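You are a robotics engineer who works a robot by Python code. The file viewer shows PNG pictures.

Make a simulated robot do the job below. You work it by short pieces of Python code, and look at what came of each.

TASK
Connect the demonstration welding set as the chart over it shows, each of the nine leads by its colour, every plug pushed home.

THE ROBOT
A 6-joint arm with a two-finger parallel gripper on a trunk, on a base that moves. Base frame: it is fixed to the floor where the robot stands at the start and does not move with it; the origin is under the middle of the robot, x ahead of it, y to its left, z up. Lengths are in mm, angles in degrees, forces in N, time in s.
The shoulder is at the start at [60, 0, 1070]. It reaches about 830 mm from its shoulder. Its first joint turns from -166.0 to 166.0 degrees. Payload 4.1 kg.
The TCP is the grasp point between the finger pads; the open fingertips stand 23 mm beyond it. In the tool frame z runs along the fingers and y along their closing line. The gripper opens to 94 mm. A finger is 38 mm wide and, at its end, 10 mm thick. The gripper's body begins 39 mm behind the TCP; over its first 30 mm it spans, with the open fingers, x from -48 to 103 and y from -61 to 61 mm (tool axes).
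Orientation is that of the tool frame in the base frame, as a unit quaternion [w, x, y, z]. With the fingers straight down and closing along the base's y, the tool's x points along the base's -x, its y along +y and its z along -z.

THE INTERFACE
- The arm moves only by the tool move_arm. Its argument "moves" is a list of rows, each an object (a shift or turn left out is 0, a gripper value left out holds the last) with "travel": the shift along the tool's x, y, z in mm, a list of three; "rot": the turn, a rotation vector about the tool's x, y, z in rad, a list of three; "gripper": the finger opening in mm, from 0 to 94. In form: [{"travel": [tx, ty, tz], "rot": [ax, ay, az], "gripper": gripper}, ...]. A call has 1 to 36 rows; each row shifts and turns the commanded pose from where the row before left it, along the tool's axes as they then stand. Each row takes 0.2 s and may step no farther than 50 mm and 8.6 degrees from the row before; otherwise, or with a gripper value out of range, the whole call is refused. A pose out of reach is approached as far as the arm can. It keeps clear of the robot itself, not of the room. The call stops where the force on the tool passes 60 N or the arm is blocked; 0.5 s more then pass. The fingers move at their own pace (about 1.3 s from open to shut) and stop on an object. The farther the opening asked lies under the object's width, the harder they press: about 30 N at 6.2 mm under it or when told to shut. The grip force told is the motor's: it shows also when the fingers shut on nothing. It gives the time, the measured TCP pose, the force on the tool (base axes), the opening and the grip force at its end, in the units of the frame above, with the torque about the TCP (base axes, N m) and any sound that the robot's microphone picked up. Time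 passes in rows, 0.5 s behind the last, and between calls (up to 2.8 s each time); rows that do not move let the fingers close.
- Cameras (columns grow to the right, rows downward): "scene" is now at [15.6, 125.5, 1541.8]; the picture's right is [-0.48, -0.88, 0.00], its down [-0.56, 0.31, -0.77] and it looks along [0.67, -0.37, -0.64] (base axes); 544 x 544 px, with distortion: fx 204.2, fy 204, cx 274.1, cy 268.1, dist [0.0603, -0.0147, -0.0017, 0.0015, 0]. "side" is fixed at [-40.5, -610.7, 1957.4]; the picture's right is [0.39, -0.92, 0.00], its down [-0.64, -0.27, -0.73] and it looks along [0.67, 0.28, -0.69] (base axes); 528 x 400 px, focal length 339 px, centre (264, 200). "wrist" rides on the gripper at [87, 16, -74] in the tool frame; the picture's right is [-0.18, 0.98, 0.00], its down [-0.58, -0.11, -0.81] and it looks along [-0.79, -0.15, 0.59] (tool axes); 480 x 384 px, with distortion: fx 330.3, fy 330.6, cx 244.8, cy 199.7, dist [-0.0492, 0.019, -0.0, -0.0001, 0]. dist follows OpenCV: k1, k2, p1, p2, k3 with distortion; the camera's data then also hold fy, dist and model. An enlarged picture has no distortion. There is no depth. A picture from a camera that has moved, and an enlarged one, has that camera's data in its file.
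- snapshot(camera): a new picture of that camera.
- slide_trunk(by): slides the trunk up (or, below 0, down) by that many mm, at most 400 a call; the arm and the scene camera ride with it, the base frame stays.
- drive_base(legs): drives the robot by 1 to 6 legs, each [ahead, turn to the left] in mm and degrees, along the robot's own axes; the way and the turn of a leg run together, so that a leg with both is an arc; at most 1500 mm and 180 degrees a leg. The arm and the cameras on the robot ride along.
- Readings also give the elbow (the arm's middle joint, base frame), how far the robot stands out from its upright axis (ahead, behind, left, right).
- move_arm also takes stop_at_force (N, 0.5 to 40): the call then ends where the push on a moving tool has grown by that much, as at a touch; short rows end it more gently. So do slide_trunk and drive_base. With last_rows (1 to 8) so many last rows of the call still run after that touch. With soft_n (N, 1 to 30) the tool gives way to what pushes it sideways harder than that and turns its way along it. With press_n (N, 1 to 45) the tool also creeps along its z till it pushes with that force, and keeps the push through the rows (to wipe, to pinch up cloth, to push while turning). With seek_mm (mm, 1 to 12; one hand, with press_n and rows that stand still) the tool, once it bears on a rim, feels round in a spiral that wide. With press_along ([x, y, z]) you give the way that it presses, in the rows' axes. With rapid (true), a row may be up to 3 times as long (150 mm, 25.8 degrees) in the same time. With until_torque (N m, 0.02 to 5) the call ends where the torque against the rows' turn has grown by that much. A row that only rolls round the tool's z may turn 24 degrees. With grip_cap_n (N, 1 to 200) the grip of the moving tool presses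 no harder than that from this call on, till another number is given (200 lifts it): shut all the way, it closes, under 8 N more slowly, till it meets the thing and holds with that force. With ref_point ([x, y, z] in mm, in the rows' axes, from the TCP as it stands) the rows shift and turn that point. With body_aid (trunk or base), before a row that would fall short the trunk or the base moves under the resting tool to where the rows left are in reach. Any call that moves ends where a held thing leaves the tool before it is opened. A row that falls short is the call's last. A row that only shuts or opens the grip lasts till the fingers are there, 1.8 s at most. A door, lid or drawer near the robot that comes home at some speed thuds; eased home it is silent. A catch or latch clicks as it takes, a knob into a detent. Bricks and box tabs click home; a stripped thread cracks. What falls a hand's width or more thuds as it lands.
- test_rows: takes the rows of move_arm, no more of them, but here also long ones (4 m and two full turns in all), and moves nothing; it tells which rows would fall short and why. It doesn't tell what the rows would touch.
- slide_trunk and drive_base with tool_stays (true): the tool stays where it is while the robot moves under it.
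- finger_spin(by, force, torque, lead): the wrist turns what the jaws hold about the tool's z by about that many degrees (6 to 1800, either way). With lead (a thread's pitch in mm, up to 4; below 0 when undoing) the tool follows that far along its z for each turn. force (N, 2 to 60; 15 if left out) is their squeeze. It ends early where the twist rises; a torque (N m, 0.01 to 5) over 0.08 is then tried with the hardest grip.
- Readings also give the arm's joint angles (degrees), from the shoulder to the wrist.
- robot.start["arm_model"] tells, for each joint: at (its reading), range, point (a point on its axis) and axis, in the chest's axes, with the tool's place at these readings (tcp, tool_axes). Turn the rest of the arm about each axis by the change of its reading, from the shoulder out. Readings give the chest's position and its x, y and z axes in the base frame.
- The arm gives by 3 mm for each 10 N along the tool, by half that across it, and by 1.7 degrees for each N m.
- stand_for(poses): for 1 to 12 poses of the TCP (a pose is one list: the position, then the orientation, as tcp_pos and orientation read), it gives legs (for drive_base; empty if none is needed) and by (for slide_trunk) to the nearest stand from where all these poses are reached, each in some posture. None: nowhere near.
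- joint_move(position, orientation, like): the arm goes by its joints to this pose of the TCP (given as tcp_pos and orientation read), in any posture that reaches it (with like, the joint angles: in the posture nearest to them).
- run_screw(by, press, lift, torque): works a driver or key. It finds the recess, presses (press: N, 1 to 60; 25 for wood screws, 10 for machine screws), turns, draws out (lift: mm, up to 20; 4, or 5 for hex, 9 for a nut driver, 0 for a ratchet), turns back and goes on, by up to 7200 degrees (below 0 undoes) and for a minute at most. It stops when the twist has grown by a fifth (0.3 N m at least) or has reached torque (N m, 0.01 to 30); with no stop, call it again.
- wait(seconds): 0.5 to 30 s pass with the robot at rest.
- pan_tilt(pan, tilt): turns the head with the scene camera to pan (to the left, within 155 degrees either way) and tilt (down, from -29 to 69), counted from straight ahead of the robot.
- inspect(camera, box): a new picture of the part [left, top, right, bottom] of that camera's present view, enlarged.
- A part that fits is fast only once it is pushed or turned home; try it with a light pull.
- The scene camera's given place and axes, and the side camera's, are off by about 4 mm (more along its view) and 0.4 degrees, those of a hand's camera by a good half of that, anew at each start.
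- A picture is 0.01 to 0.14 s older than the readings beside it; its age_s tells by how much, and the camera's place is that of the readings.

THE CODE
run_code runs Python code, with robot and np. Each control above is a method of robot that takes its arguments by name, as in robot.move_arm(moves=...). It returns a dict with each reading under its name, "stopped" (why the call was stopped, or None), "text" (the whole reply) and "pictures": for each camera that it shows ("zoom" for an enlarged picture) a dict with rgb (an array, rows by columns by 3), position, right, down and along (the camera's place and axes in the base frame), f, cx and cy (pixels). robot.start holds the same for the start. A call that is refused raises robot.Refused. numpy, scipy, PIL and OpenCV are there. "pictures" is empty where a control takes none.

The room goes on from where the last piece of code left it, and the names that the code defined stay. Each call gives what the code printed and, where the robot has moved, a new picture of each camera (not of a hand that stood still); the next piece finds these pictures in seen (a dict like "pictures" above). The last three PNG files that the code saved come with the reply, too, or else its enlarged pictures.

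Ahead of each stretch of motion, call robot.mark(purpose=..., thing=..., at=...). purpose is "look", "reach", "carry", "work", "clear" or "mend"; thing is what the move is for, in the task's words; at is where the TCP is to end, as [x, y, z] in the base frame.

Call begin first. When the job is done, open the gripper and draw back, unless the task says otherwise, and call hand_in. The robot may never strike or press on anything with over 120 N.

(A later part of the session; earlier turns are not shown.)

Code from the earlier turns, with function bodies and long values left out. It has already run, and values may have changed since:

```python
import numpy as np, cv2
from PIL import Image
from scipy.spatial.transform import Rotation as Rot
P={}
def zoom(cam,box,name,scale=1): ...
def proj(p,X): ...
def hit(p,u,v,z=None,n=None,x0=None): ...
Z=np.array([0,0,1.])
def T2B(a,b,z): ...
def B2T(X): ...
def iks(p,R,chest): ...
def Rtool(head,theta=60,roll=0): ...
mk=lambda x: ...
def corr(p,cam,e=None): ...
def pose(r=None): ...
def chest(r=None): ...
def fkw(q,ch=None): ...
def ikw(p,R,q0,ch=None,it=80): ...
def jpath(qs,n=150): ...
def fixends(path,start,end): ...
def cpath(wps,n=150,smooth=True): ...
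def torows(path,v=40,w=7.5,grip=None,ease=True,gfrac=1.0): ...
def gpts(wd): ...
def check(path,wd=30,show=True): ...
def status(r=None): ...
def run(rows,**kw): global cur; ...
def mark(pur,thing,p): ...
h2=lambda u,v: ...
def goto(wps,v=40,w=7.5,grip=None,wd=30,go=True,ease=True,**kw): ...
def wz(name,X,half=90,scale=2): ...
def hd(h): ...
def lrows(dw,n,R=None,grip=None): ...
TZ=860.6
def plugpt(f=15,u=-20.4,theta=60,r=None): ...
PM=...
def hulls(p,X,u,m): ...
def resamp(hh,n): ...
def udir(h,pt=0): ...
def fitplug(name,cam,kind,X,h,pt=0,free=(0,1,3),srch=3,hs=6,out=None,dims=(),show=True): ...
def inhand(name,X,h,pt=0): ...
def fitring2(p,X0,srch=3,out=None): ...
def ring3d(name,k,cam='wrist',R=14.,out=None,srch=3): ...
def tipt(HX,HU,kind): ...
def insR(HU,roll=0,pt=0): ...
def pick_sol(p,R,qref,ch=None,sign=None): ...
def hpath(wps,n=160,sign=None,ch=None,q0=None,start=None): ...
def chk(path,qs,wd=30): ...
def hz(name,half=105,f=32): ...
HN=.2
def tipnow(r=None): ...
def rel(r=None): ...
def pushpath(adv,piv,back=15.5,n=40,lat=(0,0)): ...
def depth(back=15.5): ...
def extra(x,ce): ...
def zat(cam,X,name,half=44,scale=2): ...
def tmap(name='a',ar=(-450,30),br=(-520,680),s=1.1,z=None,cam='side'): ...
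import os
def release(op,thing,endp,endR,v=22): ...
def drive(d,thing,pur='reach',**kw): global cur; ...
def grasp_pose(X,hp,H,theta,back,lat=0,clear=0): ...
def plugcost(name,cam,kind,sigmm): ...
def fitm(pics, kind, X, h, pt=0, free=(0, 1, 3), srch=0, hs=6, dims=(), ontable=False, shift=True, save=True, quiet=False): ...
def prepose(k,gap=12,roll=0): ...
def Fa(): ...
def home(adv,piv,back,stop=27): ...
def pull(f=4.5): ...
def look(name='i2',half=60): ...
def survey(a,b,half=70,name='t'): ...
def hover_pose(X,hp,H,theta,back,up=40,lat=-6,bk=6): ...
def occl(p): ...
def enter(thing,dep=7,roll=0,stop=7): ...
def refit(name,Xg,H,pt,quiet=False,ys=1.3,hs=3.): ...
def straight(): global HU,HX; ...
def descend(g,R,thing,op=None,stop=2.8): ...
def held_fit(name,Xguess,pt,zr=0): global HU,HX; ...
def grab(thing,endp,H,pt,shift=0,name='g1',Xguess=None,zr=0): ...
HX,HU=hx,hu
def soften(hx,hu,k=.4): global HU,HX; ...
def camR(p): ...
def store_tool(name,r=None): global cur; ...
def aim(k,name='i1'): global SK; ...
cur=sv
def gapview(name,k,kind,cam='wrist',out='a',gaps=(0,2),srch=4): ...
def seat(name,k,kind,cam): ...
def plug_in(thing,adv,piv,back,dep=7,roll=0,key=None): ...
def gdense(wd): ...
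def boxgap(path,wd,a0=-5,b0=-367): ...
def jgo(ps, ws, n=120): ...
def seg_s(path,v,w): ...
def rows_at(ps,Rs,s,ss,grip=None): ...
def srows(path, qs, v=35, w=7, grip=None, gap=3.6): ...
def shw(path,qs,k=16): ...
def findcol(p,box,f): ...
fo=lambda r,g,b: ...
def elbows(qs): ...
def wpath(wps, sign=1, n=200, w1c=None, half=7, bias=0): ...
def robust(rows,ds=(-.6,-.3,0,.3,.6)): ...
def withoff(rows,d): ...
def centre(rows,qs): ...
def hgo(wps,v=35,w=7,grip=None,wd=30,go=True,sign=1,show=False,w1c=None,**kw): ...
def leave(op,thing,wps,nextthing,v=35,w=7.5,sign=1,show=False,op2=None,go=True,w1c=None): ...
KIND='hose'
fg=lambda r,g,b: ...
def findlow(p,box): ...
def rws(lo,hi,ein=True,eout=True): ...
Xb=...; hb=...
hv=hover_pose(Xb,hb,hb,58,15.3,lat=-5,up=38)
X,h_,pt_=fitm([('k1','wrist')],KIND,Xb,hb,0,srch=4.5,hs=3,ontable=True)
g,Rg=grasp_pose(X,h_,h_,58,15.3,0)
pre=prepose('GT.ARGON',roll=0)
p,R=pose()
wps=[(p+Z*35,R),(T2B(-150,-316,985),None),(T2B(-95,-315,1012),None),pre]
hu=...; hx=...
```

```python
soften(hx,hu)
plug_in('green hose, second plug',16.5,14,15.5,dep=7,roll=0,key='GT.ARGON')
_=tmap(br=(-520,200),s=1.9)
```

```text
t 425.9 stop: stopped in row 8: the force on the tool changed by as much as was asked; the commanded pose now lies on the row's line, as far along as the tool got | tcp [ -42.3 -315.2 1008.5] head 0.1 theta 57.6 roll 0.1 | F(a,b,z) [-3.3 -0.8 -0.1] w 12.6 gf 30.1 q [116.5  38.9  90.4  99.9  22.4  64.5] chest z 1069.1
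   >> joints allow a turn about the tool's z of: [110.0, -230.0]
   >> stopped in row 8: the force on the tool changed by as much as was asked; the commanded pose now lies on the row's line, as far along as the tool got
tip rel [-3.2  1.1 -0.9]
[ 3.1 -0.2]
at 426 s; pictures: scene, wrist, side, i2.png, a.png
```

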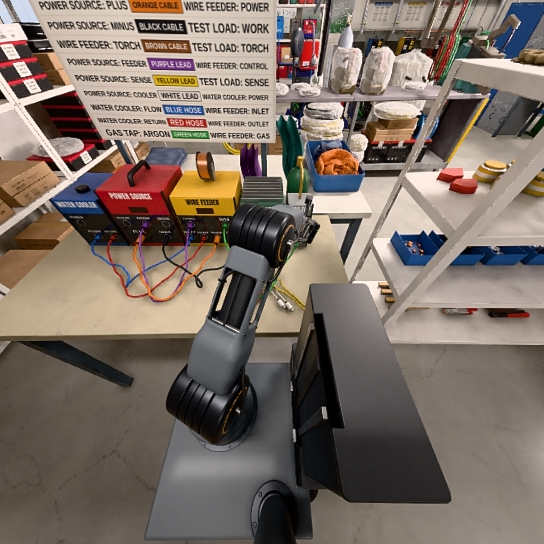

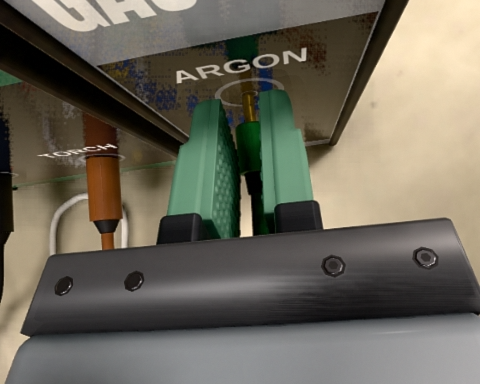

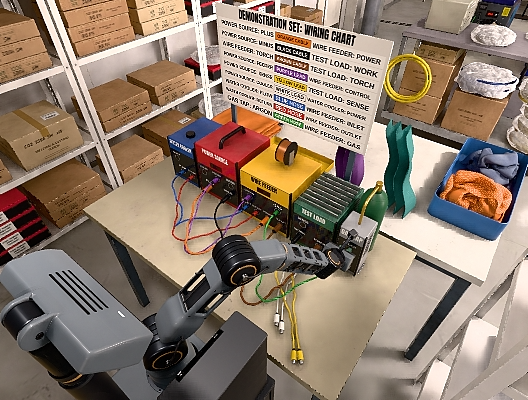

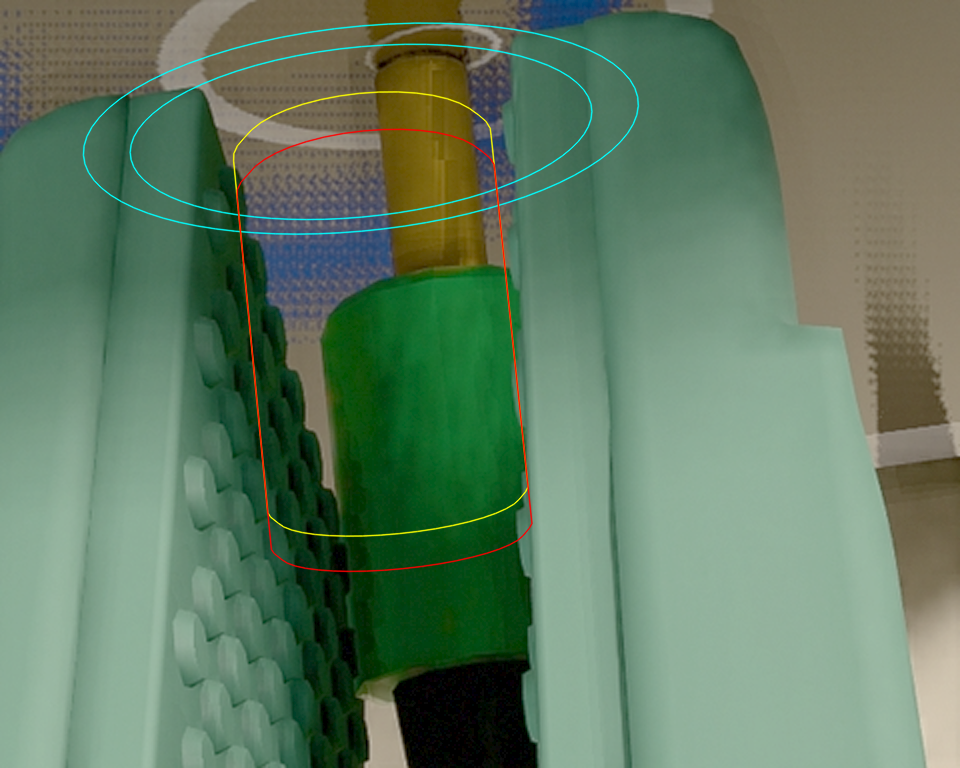

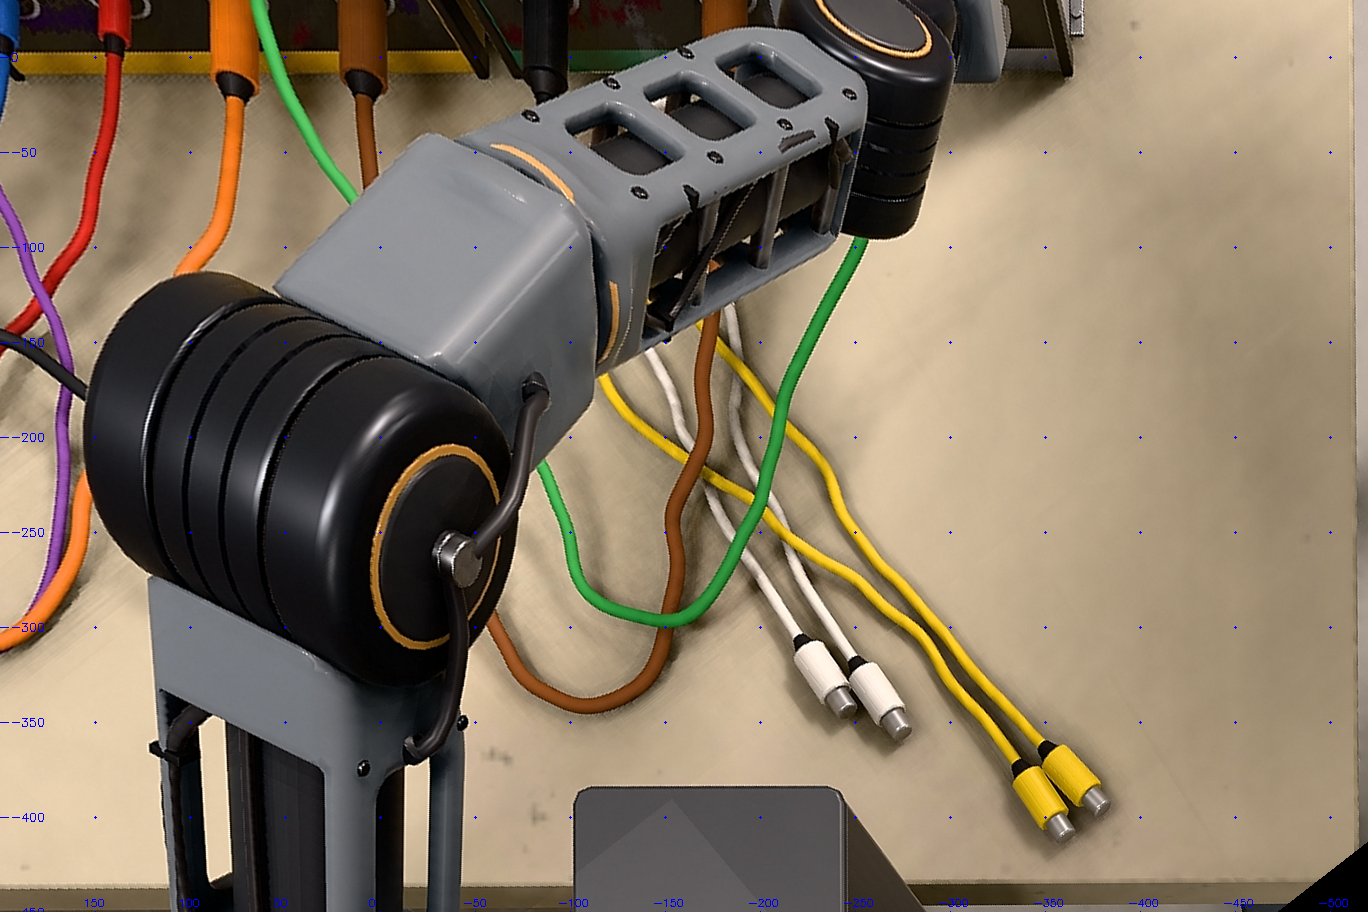

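```python
p,R=pose();tp=p+R@tipt(HX,HU,KIND)
wz('i3',tp,50);p,R=pose();tp=p+R@tipt(HX,HU,KIND)
pz=corr(P['i3'],'wrist')
C,rr,hw,sc_=fitring2(pz,tp+hd(HN)*.3,4);print(rr,hw,sc_,B2T(C)-B2T(tp))
im=cv2.resize(P['i3']['rgb'],None,fx=2,fy=2,interpolation=cv2.INTER_CUBIC);im=np.clip(im*1.8,0,255).astype(np.uint8)
def circ(im,pz,C,r,col,k=2):
    t=np.linspace(0,2*np.pi,60);pts=np.array([proj(pz,C+r*(np.cos(x)*hd(HN+90)+np.sin(x)*Z)) for x in t])
    cv2.polylines(im,[(((pts+.5)*k-.5)*16).astype(np.int32)],True,col,1,cv2.LINE_AA,4)
circ(im,pz,tp,PM[KIND]['pr'],(255,0,0));circ(im,pz,C,rr,(0,255,255));circ(im,pz,C,3.5,(0,255,255))
Image.fromarray(im).save('i3.png');print(PM[KIND])
```

```text
13.7721255799327 1.2226001428164586 44.31599856514724 [ 0.3 -0.8 -0.1]
{'r': 7, 'L': 20.3, 'pr': 2.5, 'pl': 14, 'cl': 9, 'c0': 5.5, 'c1': 4.3}
at 426 s; pictures: i3.png
```

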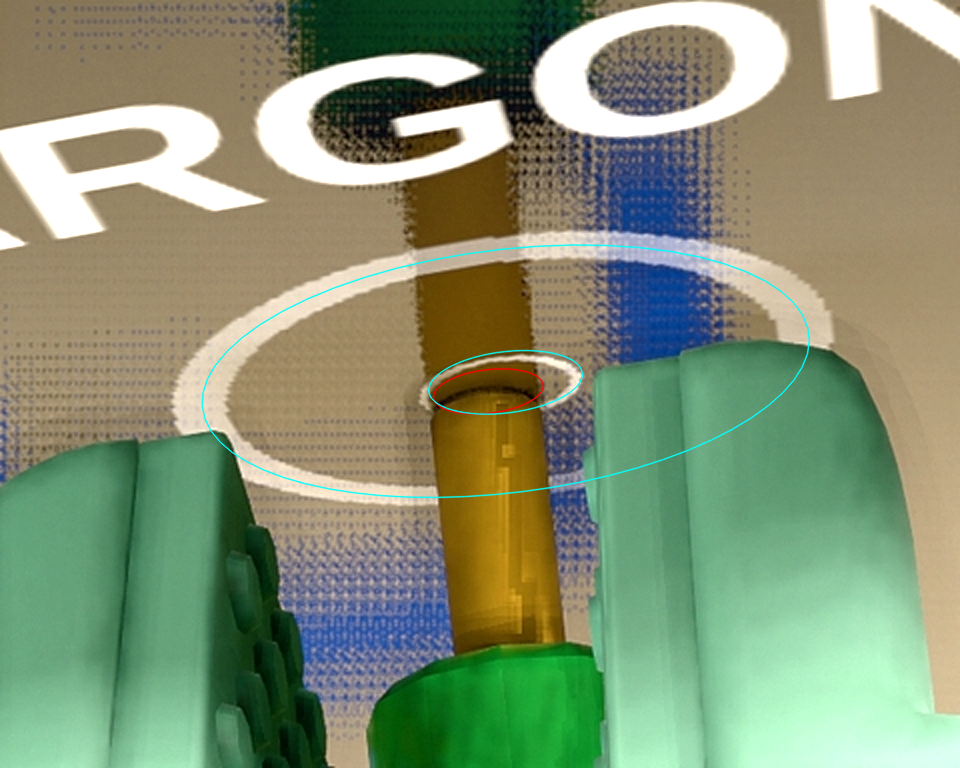

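```python
ta=hit(pz,486/2-.25,407/2-.25,n=hd(HN),x0=C);print(B2T(ta)-B2T(C))
SK=C.copy();p,R=P['i3']['tp'],P['i3']['tR']
tt=R.T@(ta-p);cpt=HX-HU*15.5;print(tt,tipt(HX,HU,KIND))
HU=(tt-cpt)/np.linalg.norm(tt-cpt)*.6+HU*.4;HU/=np.linalg.norm(HU);HX=tt-HU*14;print(HX,HU)
p,R=pose();Rn=insR(HU,0);tp=tipt(HX,HU,KIND)
mark('mend','green hose, second plug',SK+hd(HN)*14-Rn@tp)
t1=SK-hd(HN)*2;t2=SK+hd(HN)*7
rows=lrows(-hd(HN)*2.5,1)+torows([(p-hd(HN)*1.2,R),(t1-Rn@tp,Rn)],2,2,ease=False)+lrows(t2-t1,5,Rn)
run(rows,stop_at_force=9);print('tip rel',rel())
if cur['stopped'] is None:
    mark('work','green hose, second plug',SK+hd(HN)*14-Rn@tp)
    home(16.5,13,15.5,stop=27)
    if 'snap' in cur['text']: pull()
look('i2',60);gapview('i2','GT.ARGON',KIND,out='i2')
```

```text
[-0.   1.3 -2.4]
[ 0.8 -0.4 45.3] [ 2.7  0.1 43.8]
[-6.  -0.2 33.1] [ 0.5 -0.   0.9]
t 427.7 stop: None | tcp [ -39.6 -316.  1008.8] head -0.6 theta 61.1 roll 0.2 | F(a,b,z) [-4.7  0.7 -0.4] w 12.6 gf 30.2 q [116.6  39.5  91.4 111.7  24.4  53.4] chest z 1069.1
   >> joints allow a turn about the tool's z of: [120.0, -220.0]
tip rel [ 1.4 -1.2 -1.3]
t 429.6 stop: None | tcp [ -30.7 -317.  1006.3] head -0.5 theta 73.4 roll 0.2 | F(a,b,z) [-17.7   3.1   0.4] w 12.6 gf 30.2 q [117.   43.   93.1 134.8  36.8  31.1] chest z 1070.3
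   >> joints allow a turn about the tool's z of: [140.0, -200.0]
   >> heard: snap
depth [14.6 -2.3 -1. ] [0.13, 0.32, 0.13]
t 430.7 stop: None | tcp [ -31.  -316.8 1005.9] head -0.6 theta 74.7 roll 0.0 | F(a,b,z) [ 2.9 -0.4 -0.1] w 12.5 gf 30.2 q [117.1  42.9  94.1 136.7  38.5  29.1] chest z 1070.8
   >> mean force: [3.22, -0.6, -0.46]
   >> joints allow a turn about the tool's z of: [140.0, -200.0]
[-2.5  3.1]
at 431 s; pictures: scene, wrist, side, i2.png
```

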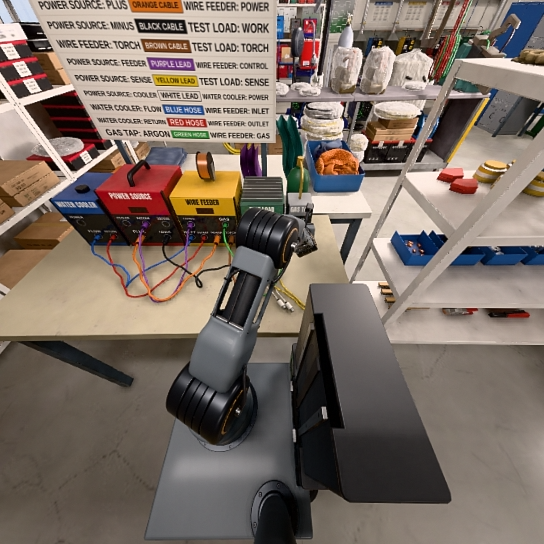

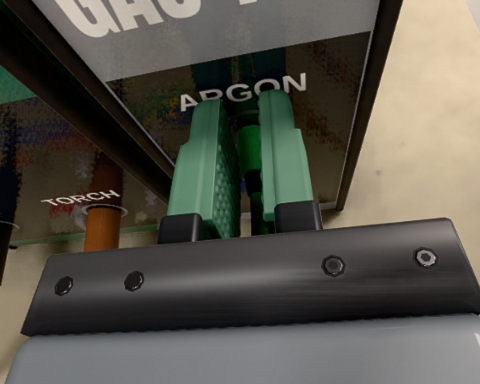

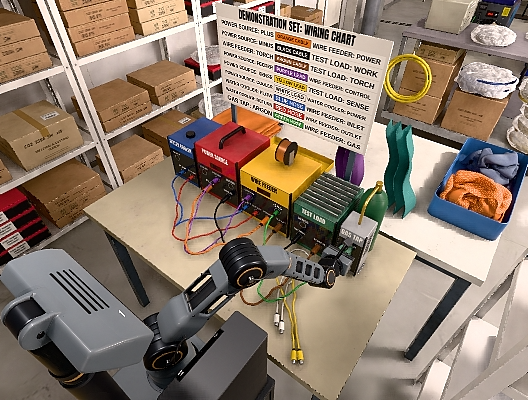

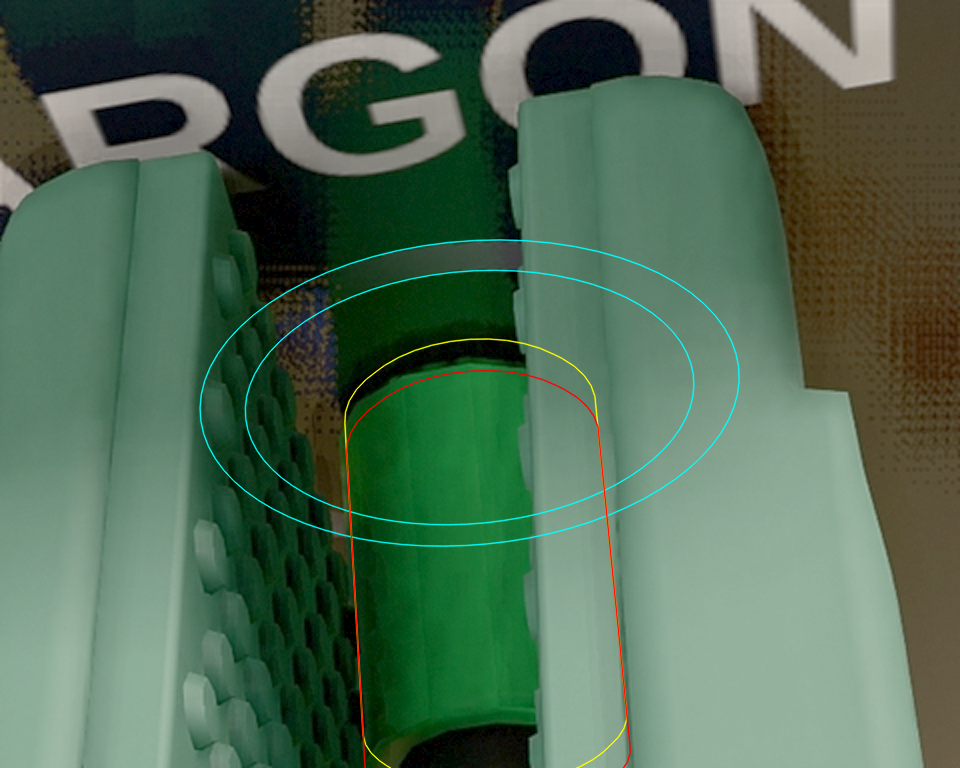

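```python
KIND='lead'
survey(-380,-352,50)
XY1,hY1,_=fitm([('t1','side')],KIND,T2B(-400,-352,TZ+8.85),-153,0,free=(0,1,3),srch=3,hs=3,ontable=True,save=False)
Xb,hb,pb_=fitm([('t1','side')],KIND,T2B(-387,-372,TZ+8.85),-143,0,free=(0,1,3),srch=3,hs=3,ontable=True)
for s_ in(0,10,21,27): print(s_,np.linalg.norm(np.cross((Xb-hd(hb)*s_)-XY1,hd(hY1)))-17.7)
print(iks(*grasp_pose(Xb,hb,hb,58,21),chest()))
```

```text
t1 barrel front [-398.1 -353.   869.5] head -146.1 pitch 0.0 score 4.99 {} []
t1 barrel front [-385.7 -370.4  869.5] head -136.3 pitch 0.0 score 5.02 {} []
0 3.7041573626606983
10 2.0018423526253173
21 0.1292958415863268
27 -0.8920931644349182
[array([111.8,  43.9, 110.7, -54.5,  71. , -24.4]), array([111.8,  43.9, 110.7, 125.5, -71. , 155.6])]
at 431 s; pictures: survey_t.png, fit_t1.png
```

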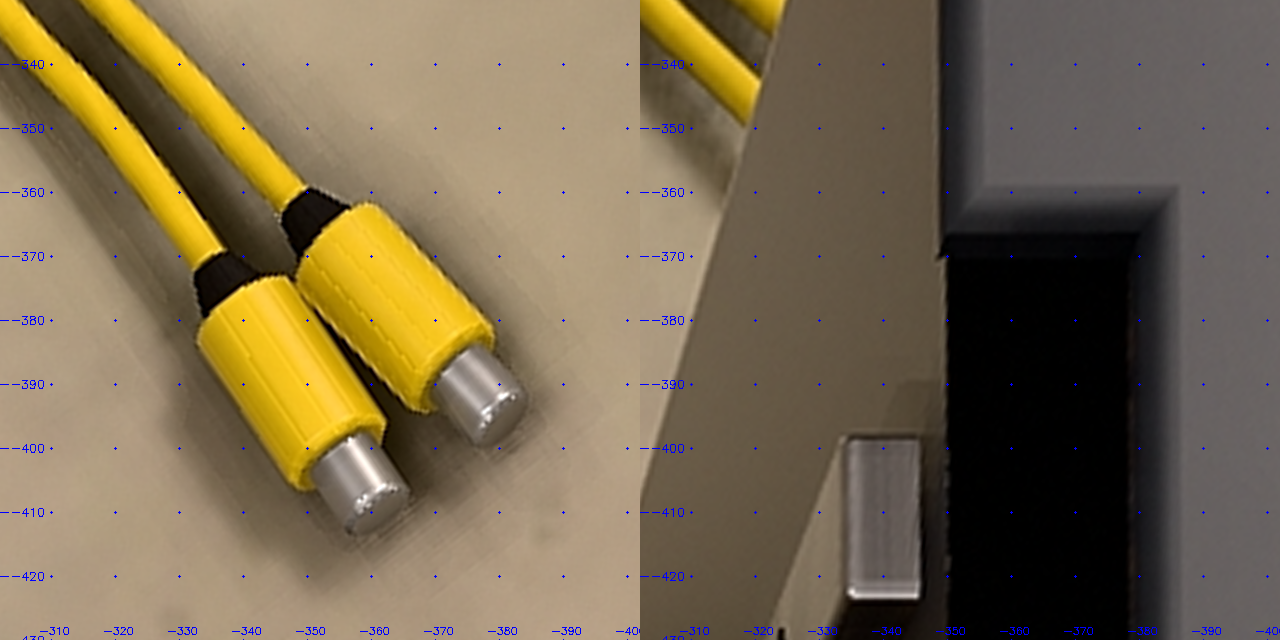

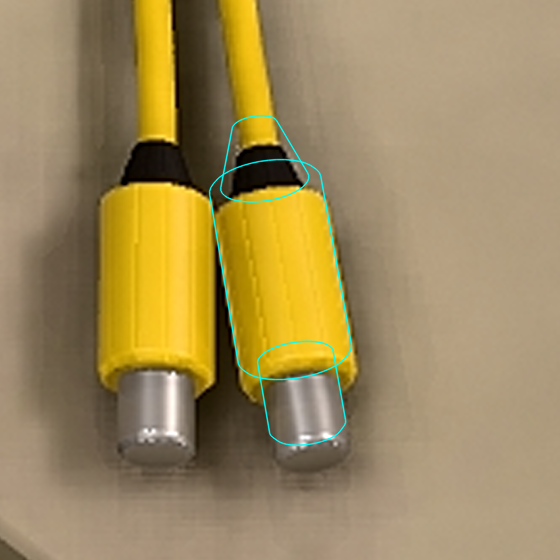

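```python
XY2,hY2=Xb+hd(hb)*3.5,hb
Xb,hb=XY1+hd(hY1)*3.5,hY1
print(B2T(Xb),B2T(XY2))
hv=hover_pose(Xb,hb,hb,58,26,lat=-2,up=42)
wps=[(T2B(-125,-325,1055),None),(T2B(-250,-345,1035),None),(T2B(-335,-335,985),None),hv]
leave(22,'green hose, second plug',wps,'yellow lead, first plug',op2=34,show=True)
wz('k1',Xb-hd(hb)*10,100)
X,h_,pt_=fitm([('k1','wrist')],KIND,Xb,hb,0,srch=4.5,hs=3,ontable=True)
```

```text
[-401.  -354.9  869.5] [-388.2 -372.8  869.5]
panel gap f/b, table gap f/b [ 0.2 57.4 41.4 56.5] limit margin 18.0 j1 max 124 end q [111.3  38.7 109.6 135.  -78.8 154. ]
[[ -32.9 -315.5 1007.4   -0.6   74.8  117.    42.7   94.3  136.9   38.5   28.8]
 [ -58.7 -316.2 1036.1   -1.2   74.5  118.3   36.   100.3  134.9   38.2   31.4]
 [ -96.8 -320.9 1051.1   -5.7   72.   120.1   28.8  108.1  134.9   35.8   36.2]
 [-136.7 -326.8 1054.7  -13.    67.1  121.7   22.2  115.   134.9   30.6   43.3]
 [-176.7 -333.9 1050.8  -24.    60.5  122.9   16.5  120.6  134.9   22.6   52.6]
 [-216.6 -340.8 1043.3  -38.9   51.3  124.1   11.7  123.8  120.2   11.9   78.8]
 [-253.9 -345.3 1033.9  -58.    44.1  122.7    8.2  127.   115.    -1.4   97.7]
 [-291.2 -342.7 1017.6  -79.1   35.3  120.4    7.3  128.   130.9  -17.4   97.8]
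 [-325.1 -336.6  994.3 -101.2   29.   117.2   11.   125.8  134.9  -35.8  112. ]
 [-350.  -332.8  965.8 -124.3   37.1  113.6   21.7  119.6  134.9  -56.7  132.5]
 [-367.5 -330.   930.3 -146.1   58.   111.3   38.7  109.6  135.   -78.8  154. ]]
crossing joint5 3.5 -> -2.9, joint4 115, step 17 mm
.........ooooo.......
t 431.5 stop: None | tcp [ -34.  -316.1 1005.3] head -0.6 theta 74.7 roll 0.0 | F(a,b,z) [ 0.1  0.1 -0.3] w 22.2 gf 0.1 q [117.2  42.7  94.5 136.7  38.7  28.9] chest z 1070.8
   >> mean force: [2.01, -0.68, -0.05]
   >> joints allow a turn about the tool's z of: [140.0, -200.0]
t 437.2 stop: None | tcp [-369.1 -330.   929.9] head -146.3 theta 58.3 roll -0.1 | F(a,b,z) [ 0.4 -0.8  0.1] w 34.2 gf 0.0 q [111.5  38.7 109.6 135.  -79.1 153.9] chest z 1070.8
   >> joints allow a turn about the tool's z of: [10.0, -320.0]
k1 barrel front [-403.2 -360.1  869.5] head -145.7 pitch 0.0 score 5.19 {} []
at 437 s; pictures: scene, wrist, side, fit_k1.png
```

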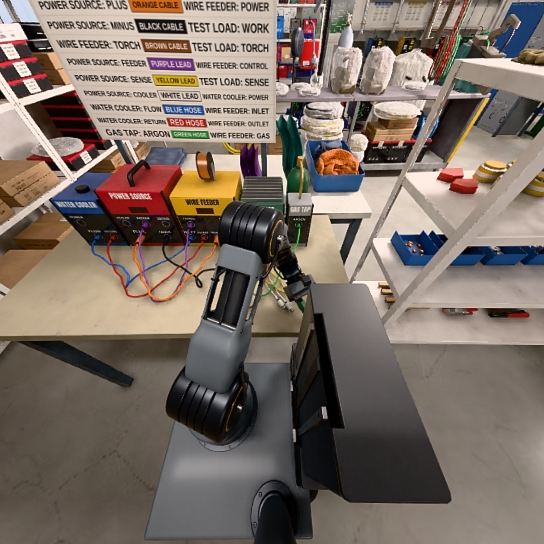

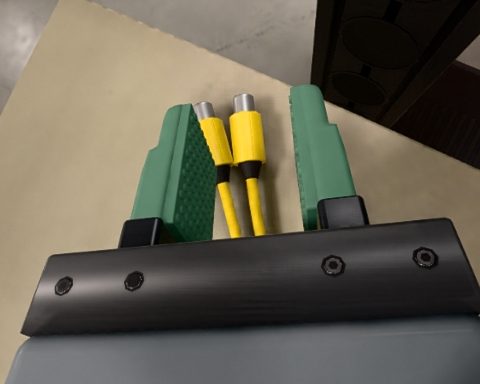

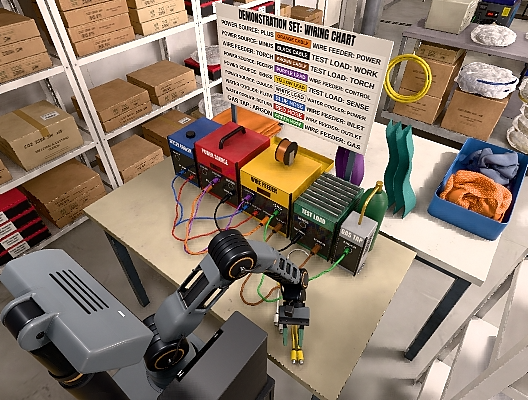

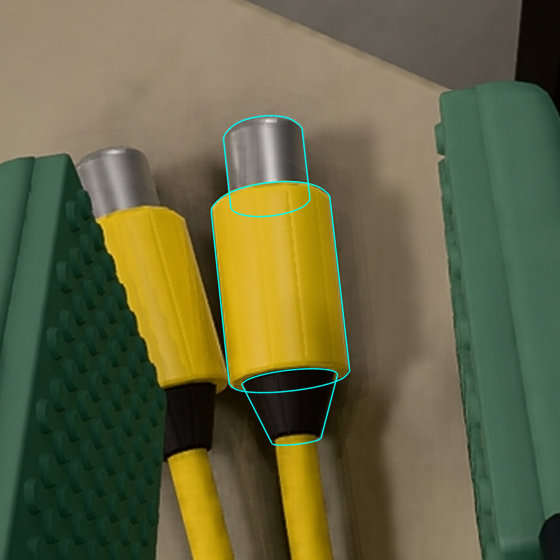

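```python
def plugview(name,X,h,z,sr=(-70,20),lr=(-35,35),k=10,out='pv',cam='wrist'):
    p=corr(P[name],cam);ss=np.arange(sr[1],sr[0],-1/k);ll=np.arange(lr[1],lr[0],-1/k);Ss,Ll=np.meshgrid(ss,ll,indexing='ij')
    W=X+Ss[...,None]*hd(h)+Ll[...,None]*hd(h+90);W[...,2]=z
    q=proj(p,W.reshape(-1,3)).reshape(Ss.shape+(2,)).astype(np.float32)
    im=cv2.remap(np.ascontiguousarray(p['rgb']),q[...,0],q[...,1],cv2.INTER_CUBIC)
    for s_ in range(int(np.ceil(sr[0]/10))*10,sr[1],10):
        y=int((sr[1]-s_)*k);cv2.putText(im,str(s_),(2,y+4),0,.45,(0,0,255),1)
        for l_ in range(lr[0],lr[1],5): cv2.circle(im,(int((lr[1]-l_)*k),y),2 if l_%10==0 else 1,(0,0,255),-1)
    for l_ in range(int(np.ceil(lr[0]/10))*10,lr[1],10): cv2.putText(im,str(l_),(int((lr[1]-l_)*k)-10,im.shape[0]-5),0,.45,(0,0,255),1)
    Image.fromarray(im).save(out+'.png')
wz('k2',X-hd(h_)*25,110);os.remove('k2.png')
Xk,hk,_=fitm([('k2','wrist')],KIND,X,h_,0,srch=1.5,hs=0,ontable=True,save=False)
plugview('k2',Xk,hk,TZ+8.85)
```

```text
k2 barrel front [-403.2 -360.2  869.5] head -145.7 pitch 0.0 score 5.41 {} []
at 437 s; pictures: pv.png
```

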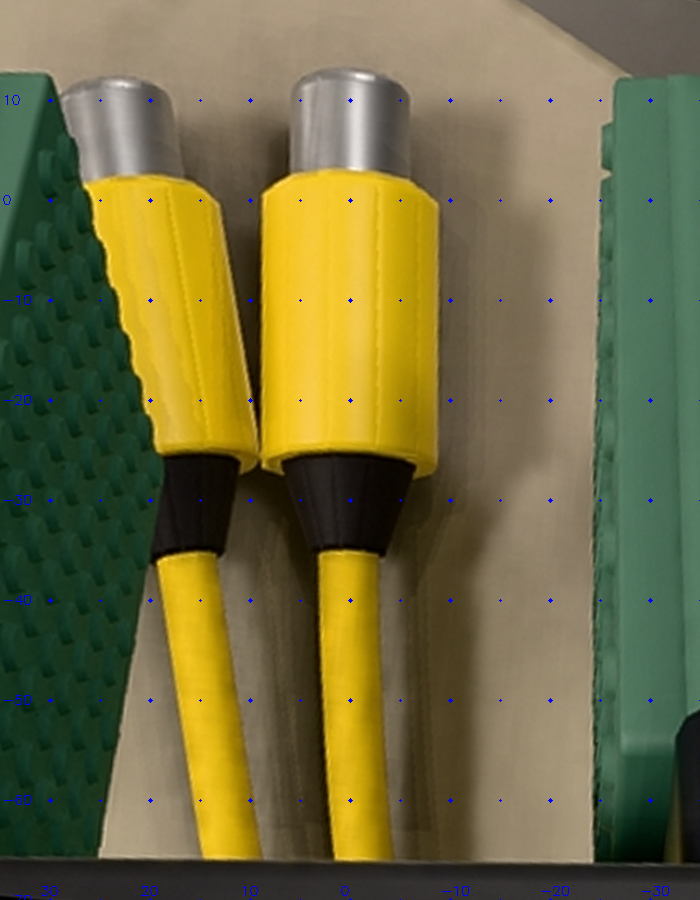

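```python
X,h_=Xk,hk
def gp(back,lat,clear,th=58): return grasp_pose(X,h_,h_,th,back,lat,clear)
g,Rg=gp(21,-1,0)
mark('reach','yellow lead, first plug',g)
r1=torows(cpath([pose(),gp(38.5,-13.5,22),gp(38.5,-13.5,4)]),5,3,ease=False)
r2=torows(cpath([gp(38.5,-13.5,4),gp(38.5,-4,2),gp(38,5.5,2),gp(32,2,2),gp(21,-1,2)]),4.5,3,ease=False)
run(r1+r2+lrows(-Z*5,4,Rg),stop_at_force=4);d=pose()[0]-g;print(len(r1),len(r2),d@hd(h_),d@hd(h_+90),d[2])
```

```text
t 439.9 stop: stopped in row 11: the force on the tool changed by as much as was asked; the commanded pose now lies on the row's line, as far along as the tool got | tcp [-368.8 -320.9  892.6] head -145.9 theta 57.7 roll 0.2 | F(a,b,z) [ 1.2 -0.2  0.7] w 34.2 gf 0.0 q [110.3  43.7 109.4 134.8 -75.5 157.8] chest z 1070.7
   >> joints allow a turn about the tool's z of: [10.0, -330.0]
   >> stopped in row 11: the force on the tool changed by as much as was asked; the commanded pose now lies on the row's line, as far along as the tool got
9 9 -19.855044486884044 -12.066670397175074 4.292576762973681
at 440 s; pictures: scene, wrist, side
```

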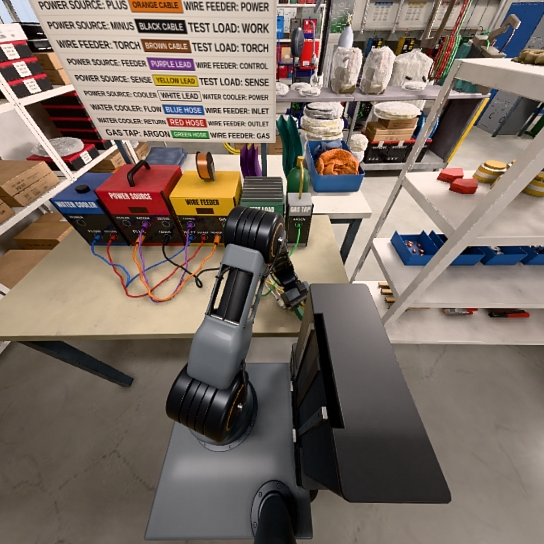

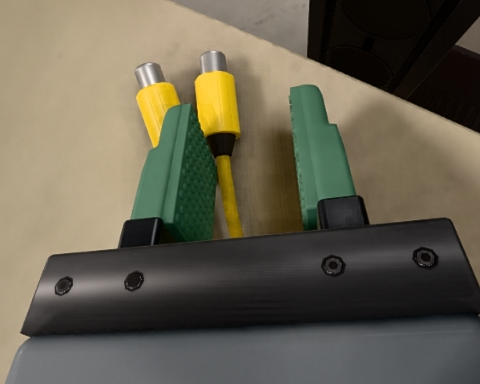

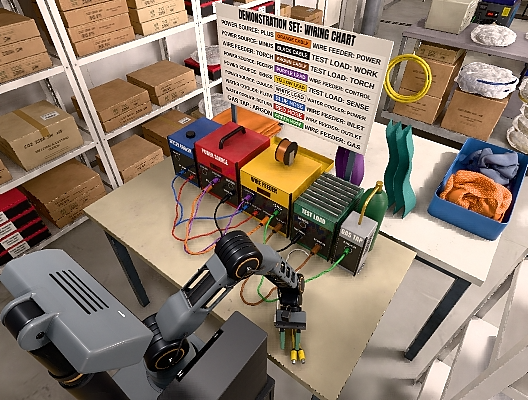

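```python
print(cur['torque'])
wz('k3',X-hd(h_)*22+hd(h_+90)*8,100)
zat('side',X-hd(h_)*30+hd(h_+90)*8,'t1')
im=cv2.resize(P['t1']['rgb'],None,fx=2,fy=2,interpolation=cv2.INTER_CUBIC);Image.fromarray(im).save('t1.png')
```

```text
[-0.02, 0.0, -0.03]
at 440 s; pictures: k3.png, t1.png
```

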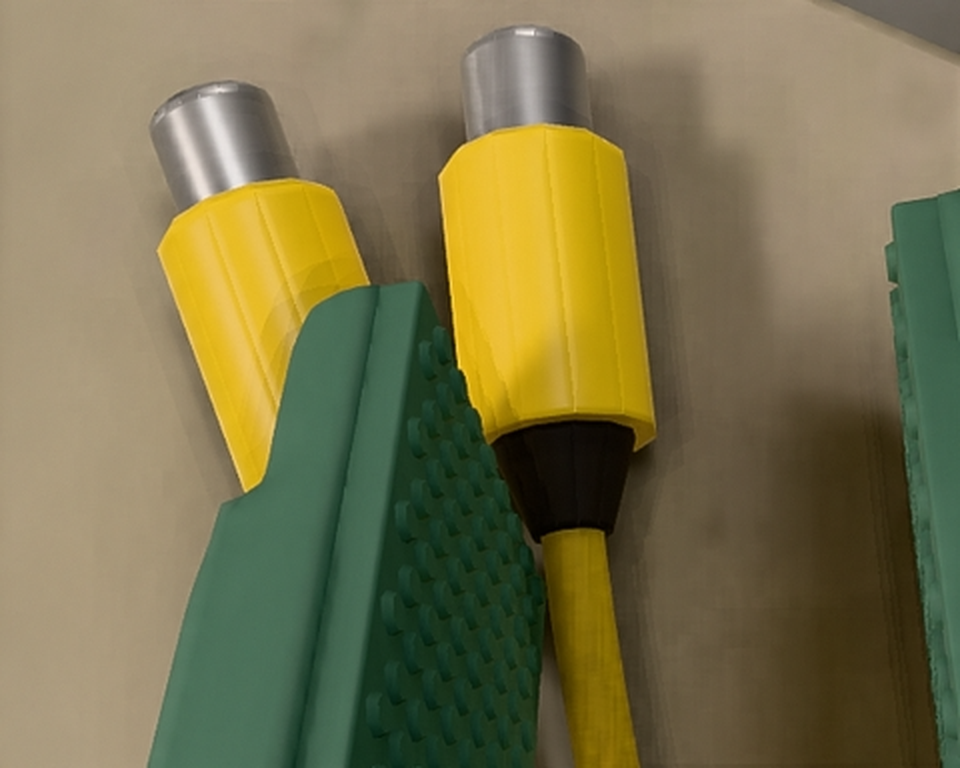

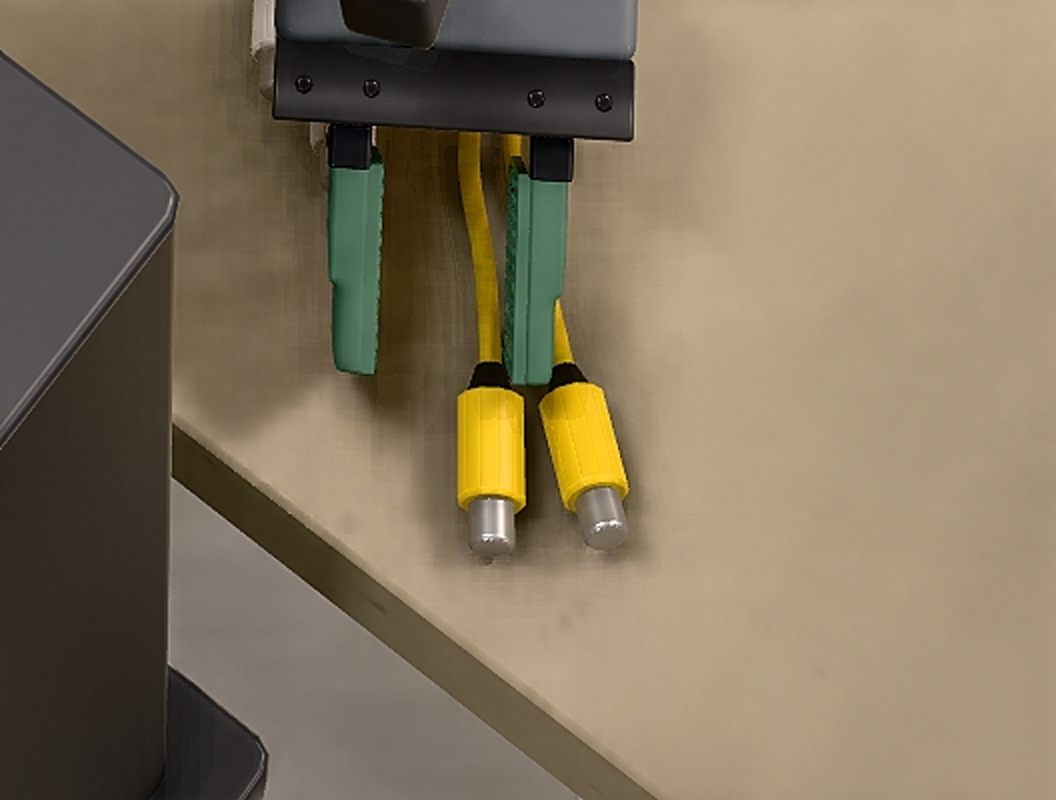

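```python
mark('reach','yellow lead, first plug',g)
r2=torows(cpath([pose(),gp(39,-4,5.5),gp(38,6,5.5),gp(32,3,5),gp(21,-1,3)]),4.5,3,ease=False)
run(r2+lrows(-Z*6,5,Rg),stop_at_force=4);d=pose()[0]-g;print(len(r2),d@hd(h_),d@hd(h_+90),d[2])
wz('k3',X-hd(h_)*12,100)
```

```text
t 442.9 stop: stopped in row 13: the force on the tool changed by as much as was asked; the commanded pose now lies on the row's line, as far along as the tool got | tcp [-379.  -342.8  888.5] head -145.3 theta 58.3 roll -0.1 | F(a,b,z) [ 0.6 -0.  -0.2] w 34.2 gf 0.1 q [113.3  44.2 109.6 131.8 -74.2 157.1] chest z 1070.8
   >> joints allow a turn about the tool's z of: [10.0, -330.0]
   >> stopped in row 13: the force on the tool changed by as much as was asked; the commanded pose now lies on the row's line, as far along as the tool got
9 0.8712114516781401 0.29950584163115956 0.19257676297365833
at 443 s; pictures: scene, wrist, side, k3.png
```

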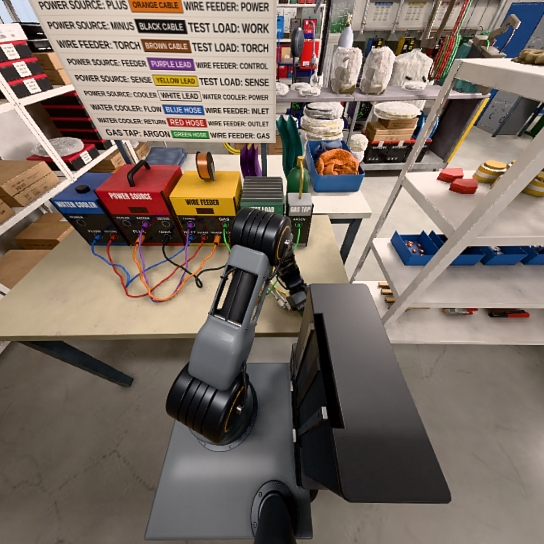

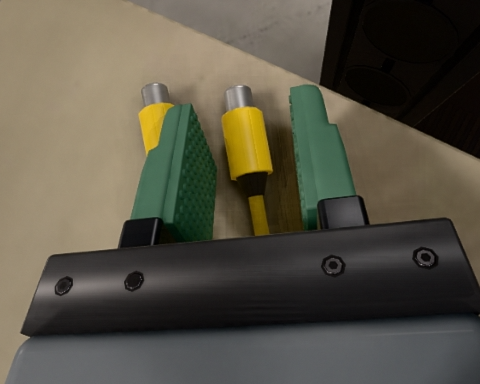

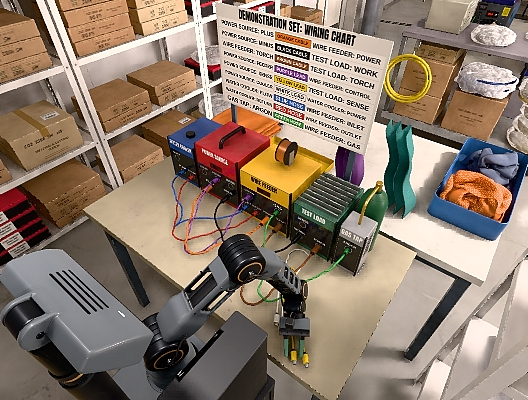

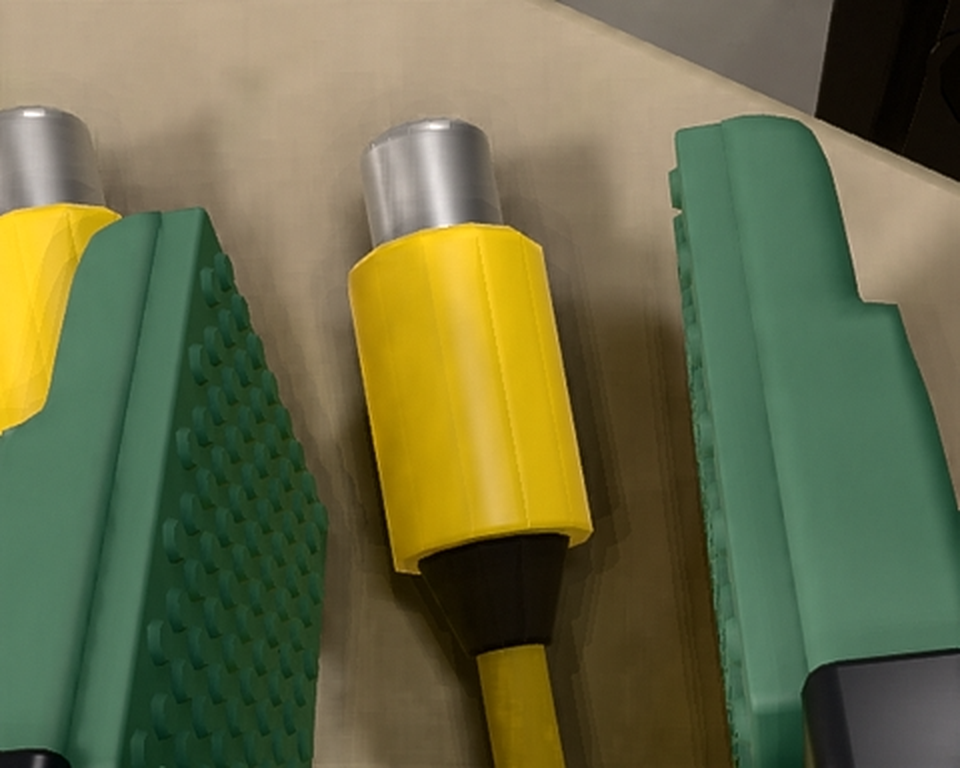

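```python
X3,h3,_=fitm([('k3','wrist')],KIND,X,h_+2,0,srch=3,hs=3,ontable=True,save=False)
g3,_=grasp_pose(X3,h3,h_,58,21,0);d=g3-P['k3']['tp'];print(d@hd(h_),d@hd(h_+90),d[2])
sh=float(np.clip(d@hd(h_),-4,4));sh=sh if abs(sh)>1 else 0
grab('yellow lead, first plug',T2B(-33,249.4,1005),h_,0,shift=sh,Xguess=X3)
straight()
```

```text
k3 barrel front [-402.  -362.1  869.5] head -141.1 pitch 0.0 score 5.68 {} []
-0.9763109148362151 1.8732409711246825 -0.5121716882133569
t 443.9 stop: None | tcp [-378.4 -342.1  888.1] head -145.3 theta 58.3 roll -0.1 | F(a,b,z) [ 0.5 -0.6 -0.1] w 16.7 gf 30.1 q [113.2  44.3 109.4 131.8 -74.3 157. ] chest z 1070.8
   >> mean force: [-0.42, 0.08, 0.57]
   >> joints allow a turn about the tool's z of: [10.0, -330.0]
g1 [0.37, -0.51, 36.33] [0.527, -0.021, 0.85] corner ahead of barrel -1.5 score 4.61
at 444 s; pictures: scene, wrist, side, g1.png
```

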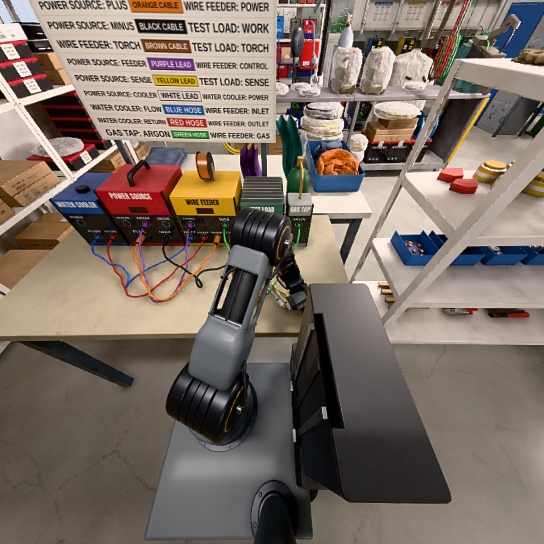

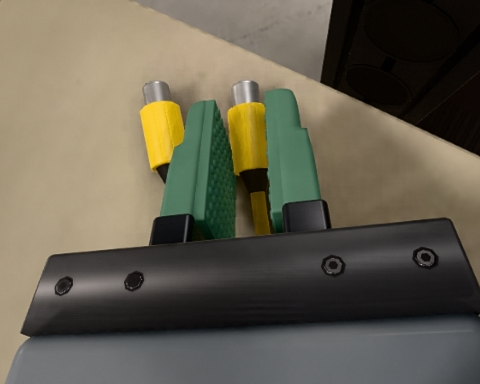

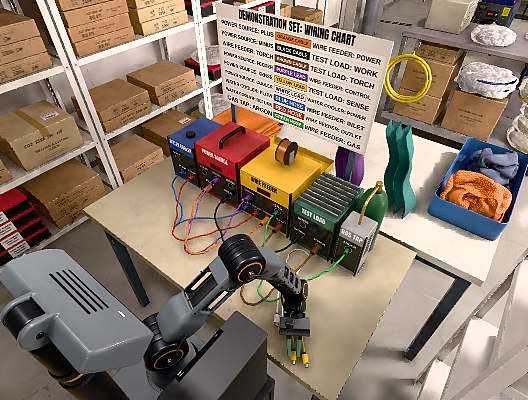

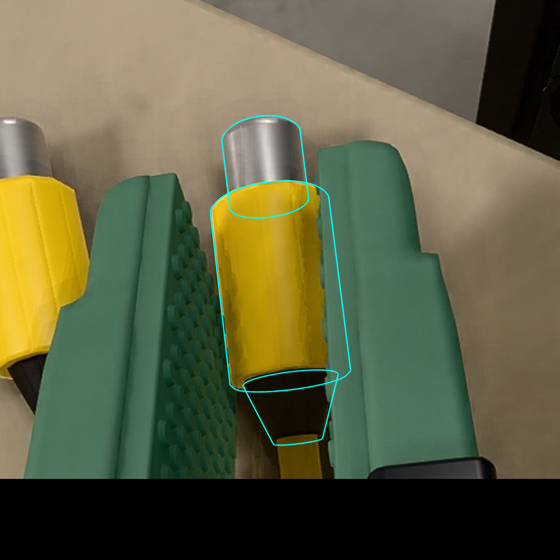

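```python
p,R=pose()
wps=[(p+Z*35,R),(T2B(-365,-385,1000),Rtool(-135,62)),(T2B(-300,-425,1180),Rtool(-105,80)),(T2B(-225,-415,1360),Rtool(-72,100)),(T2B(-185,-395,1490),Rtool(-55,113))]
path,qs=wpath(wps,n=300);chk(path,qs,17);shw(path,qs,30)
rows=srows(path,qs,24,6);t=robot.test_rows(moves=rows[:36])['text'];print(len(rows),t)
if 'every row' in t:
    mark('carry','yellow lead, first plug',wps[-1][0]);run(rows)
    _=zoom('side',[225,220,385,400],'z',2)
```

```text
panel gap f/b, table gap f/b [313.8 232.2   0.4  15.3] limit margin 14.9 j1 max 115 end q [115.1   6.1  82.7  51.1 -36.5 122.3]
[[-378.  -342.9  889.3 -145.3   58.2  113.3   44.4  109.4  131.8  -74.3  157.1]
 [-375.3 -352.1  951.3 -142.9   58.7  113.7   35.5  111.   130.7  -78.5  150.5]
 [-363.8 -387.8 1007.1 -133.8   62.4  115.4   29.8  110.   121.6  -80.1  141.8]
 [-346.4 -407.8 1066.6 -123.1   66.7  115.2   23.7  109.8  112.5  -79.8  133.3]
 [-321.2 -421.  1127.2 -112.6   73.2  114.2   19.3  108.   102.8  -79.   125.5]
 [-297.2 -425.  1187.7 -103.9   81.   113.    15.5  106.3   93.1  -77.8  121. ]
 [-272.5 -423.4 1247.7  -93.1   87.9  112.4   11.   105.3   83.2  -72.   118.4]
 [-245.9 -419.6 1307.8  -80.8   94.4  112.8    7.   103.2   73.5  -62.3  116.7]
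 [-222.  -414.1 1368.5  -70.8  100.9  113.7    5.1   98.5   64.8  -53.   116.2]
 [-202.  -405.8 1430.   -62.7  107.3  114.5    4.9   91.5   57.4  -44.7  118.2]
 [-185.  -395.  1490.   -55.   113.   115.1    6.1   82.7   51.1  -36.5  122.3]]
30 every row is in reach
t 450.4 stop: None | tcp [-188.3 -395.7 1489.6] head -55.0 theta 113.2 roll 0.1 | F(a,b,z) [ 0.1 -0.2 -0.8] w 16.5 gf 29.7 q [115.4   5.8  83.1  50.6 -36.5 122.9] chest z 1070.8
   >> joints allow a turn about the tool's z of: [50.0, -290.0]
at 451 s; pictures: scene, wrist, side, z.png
```

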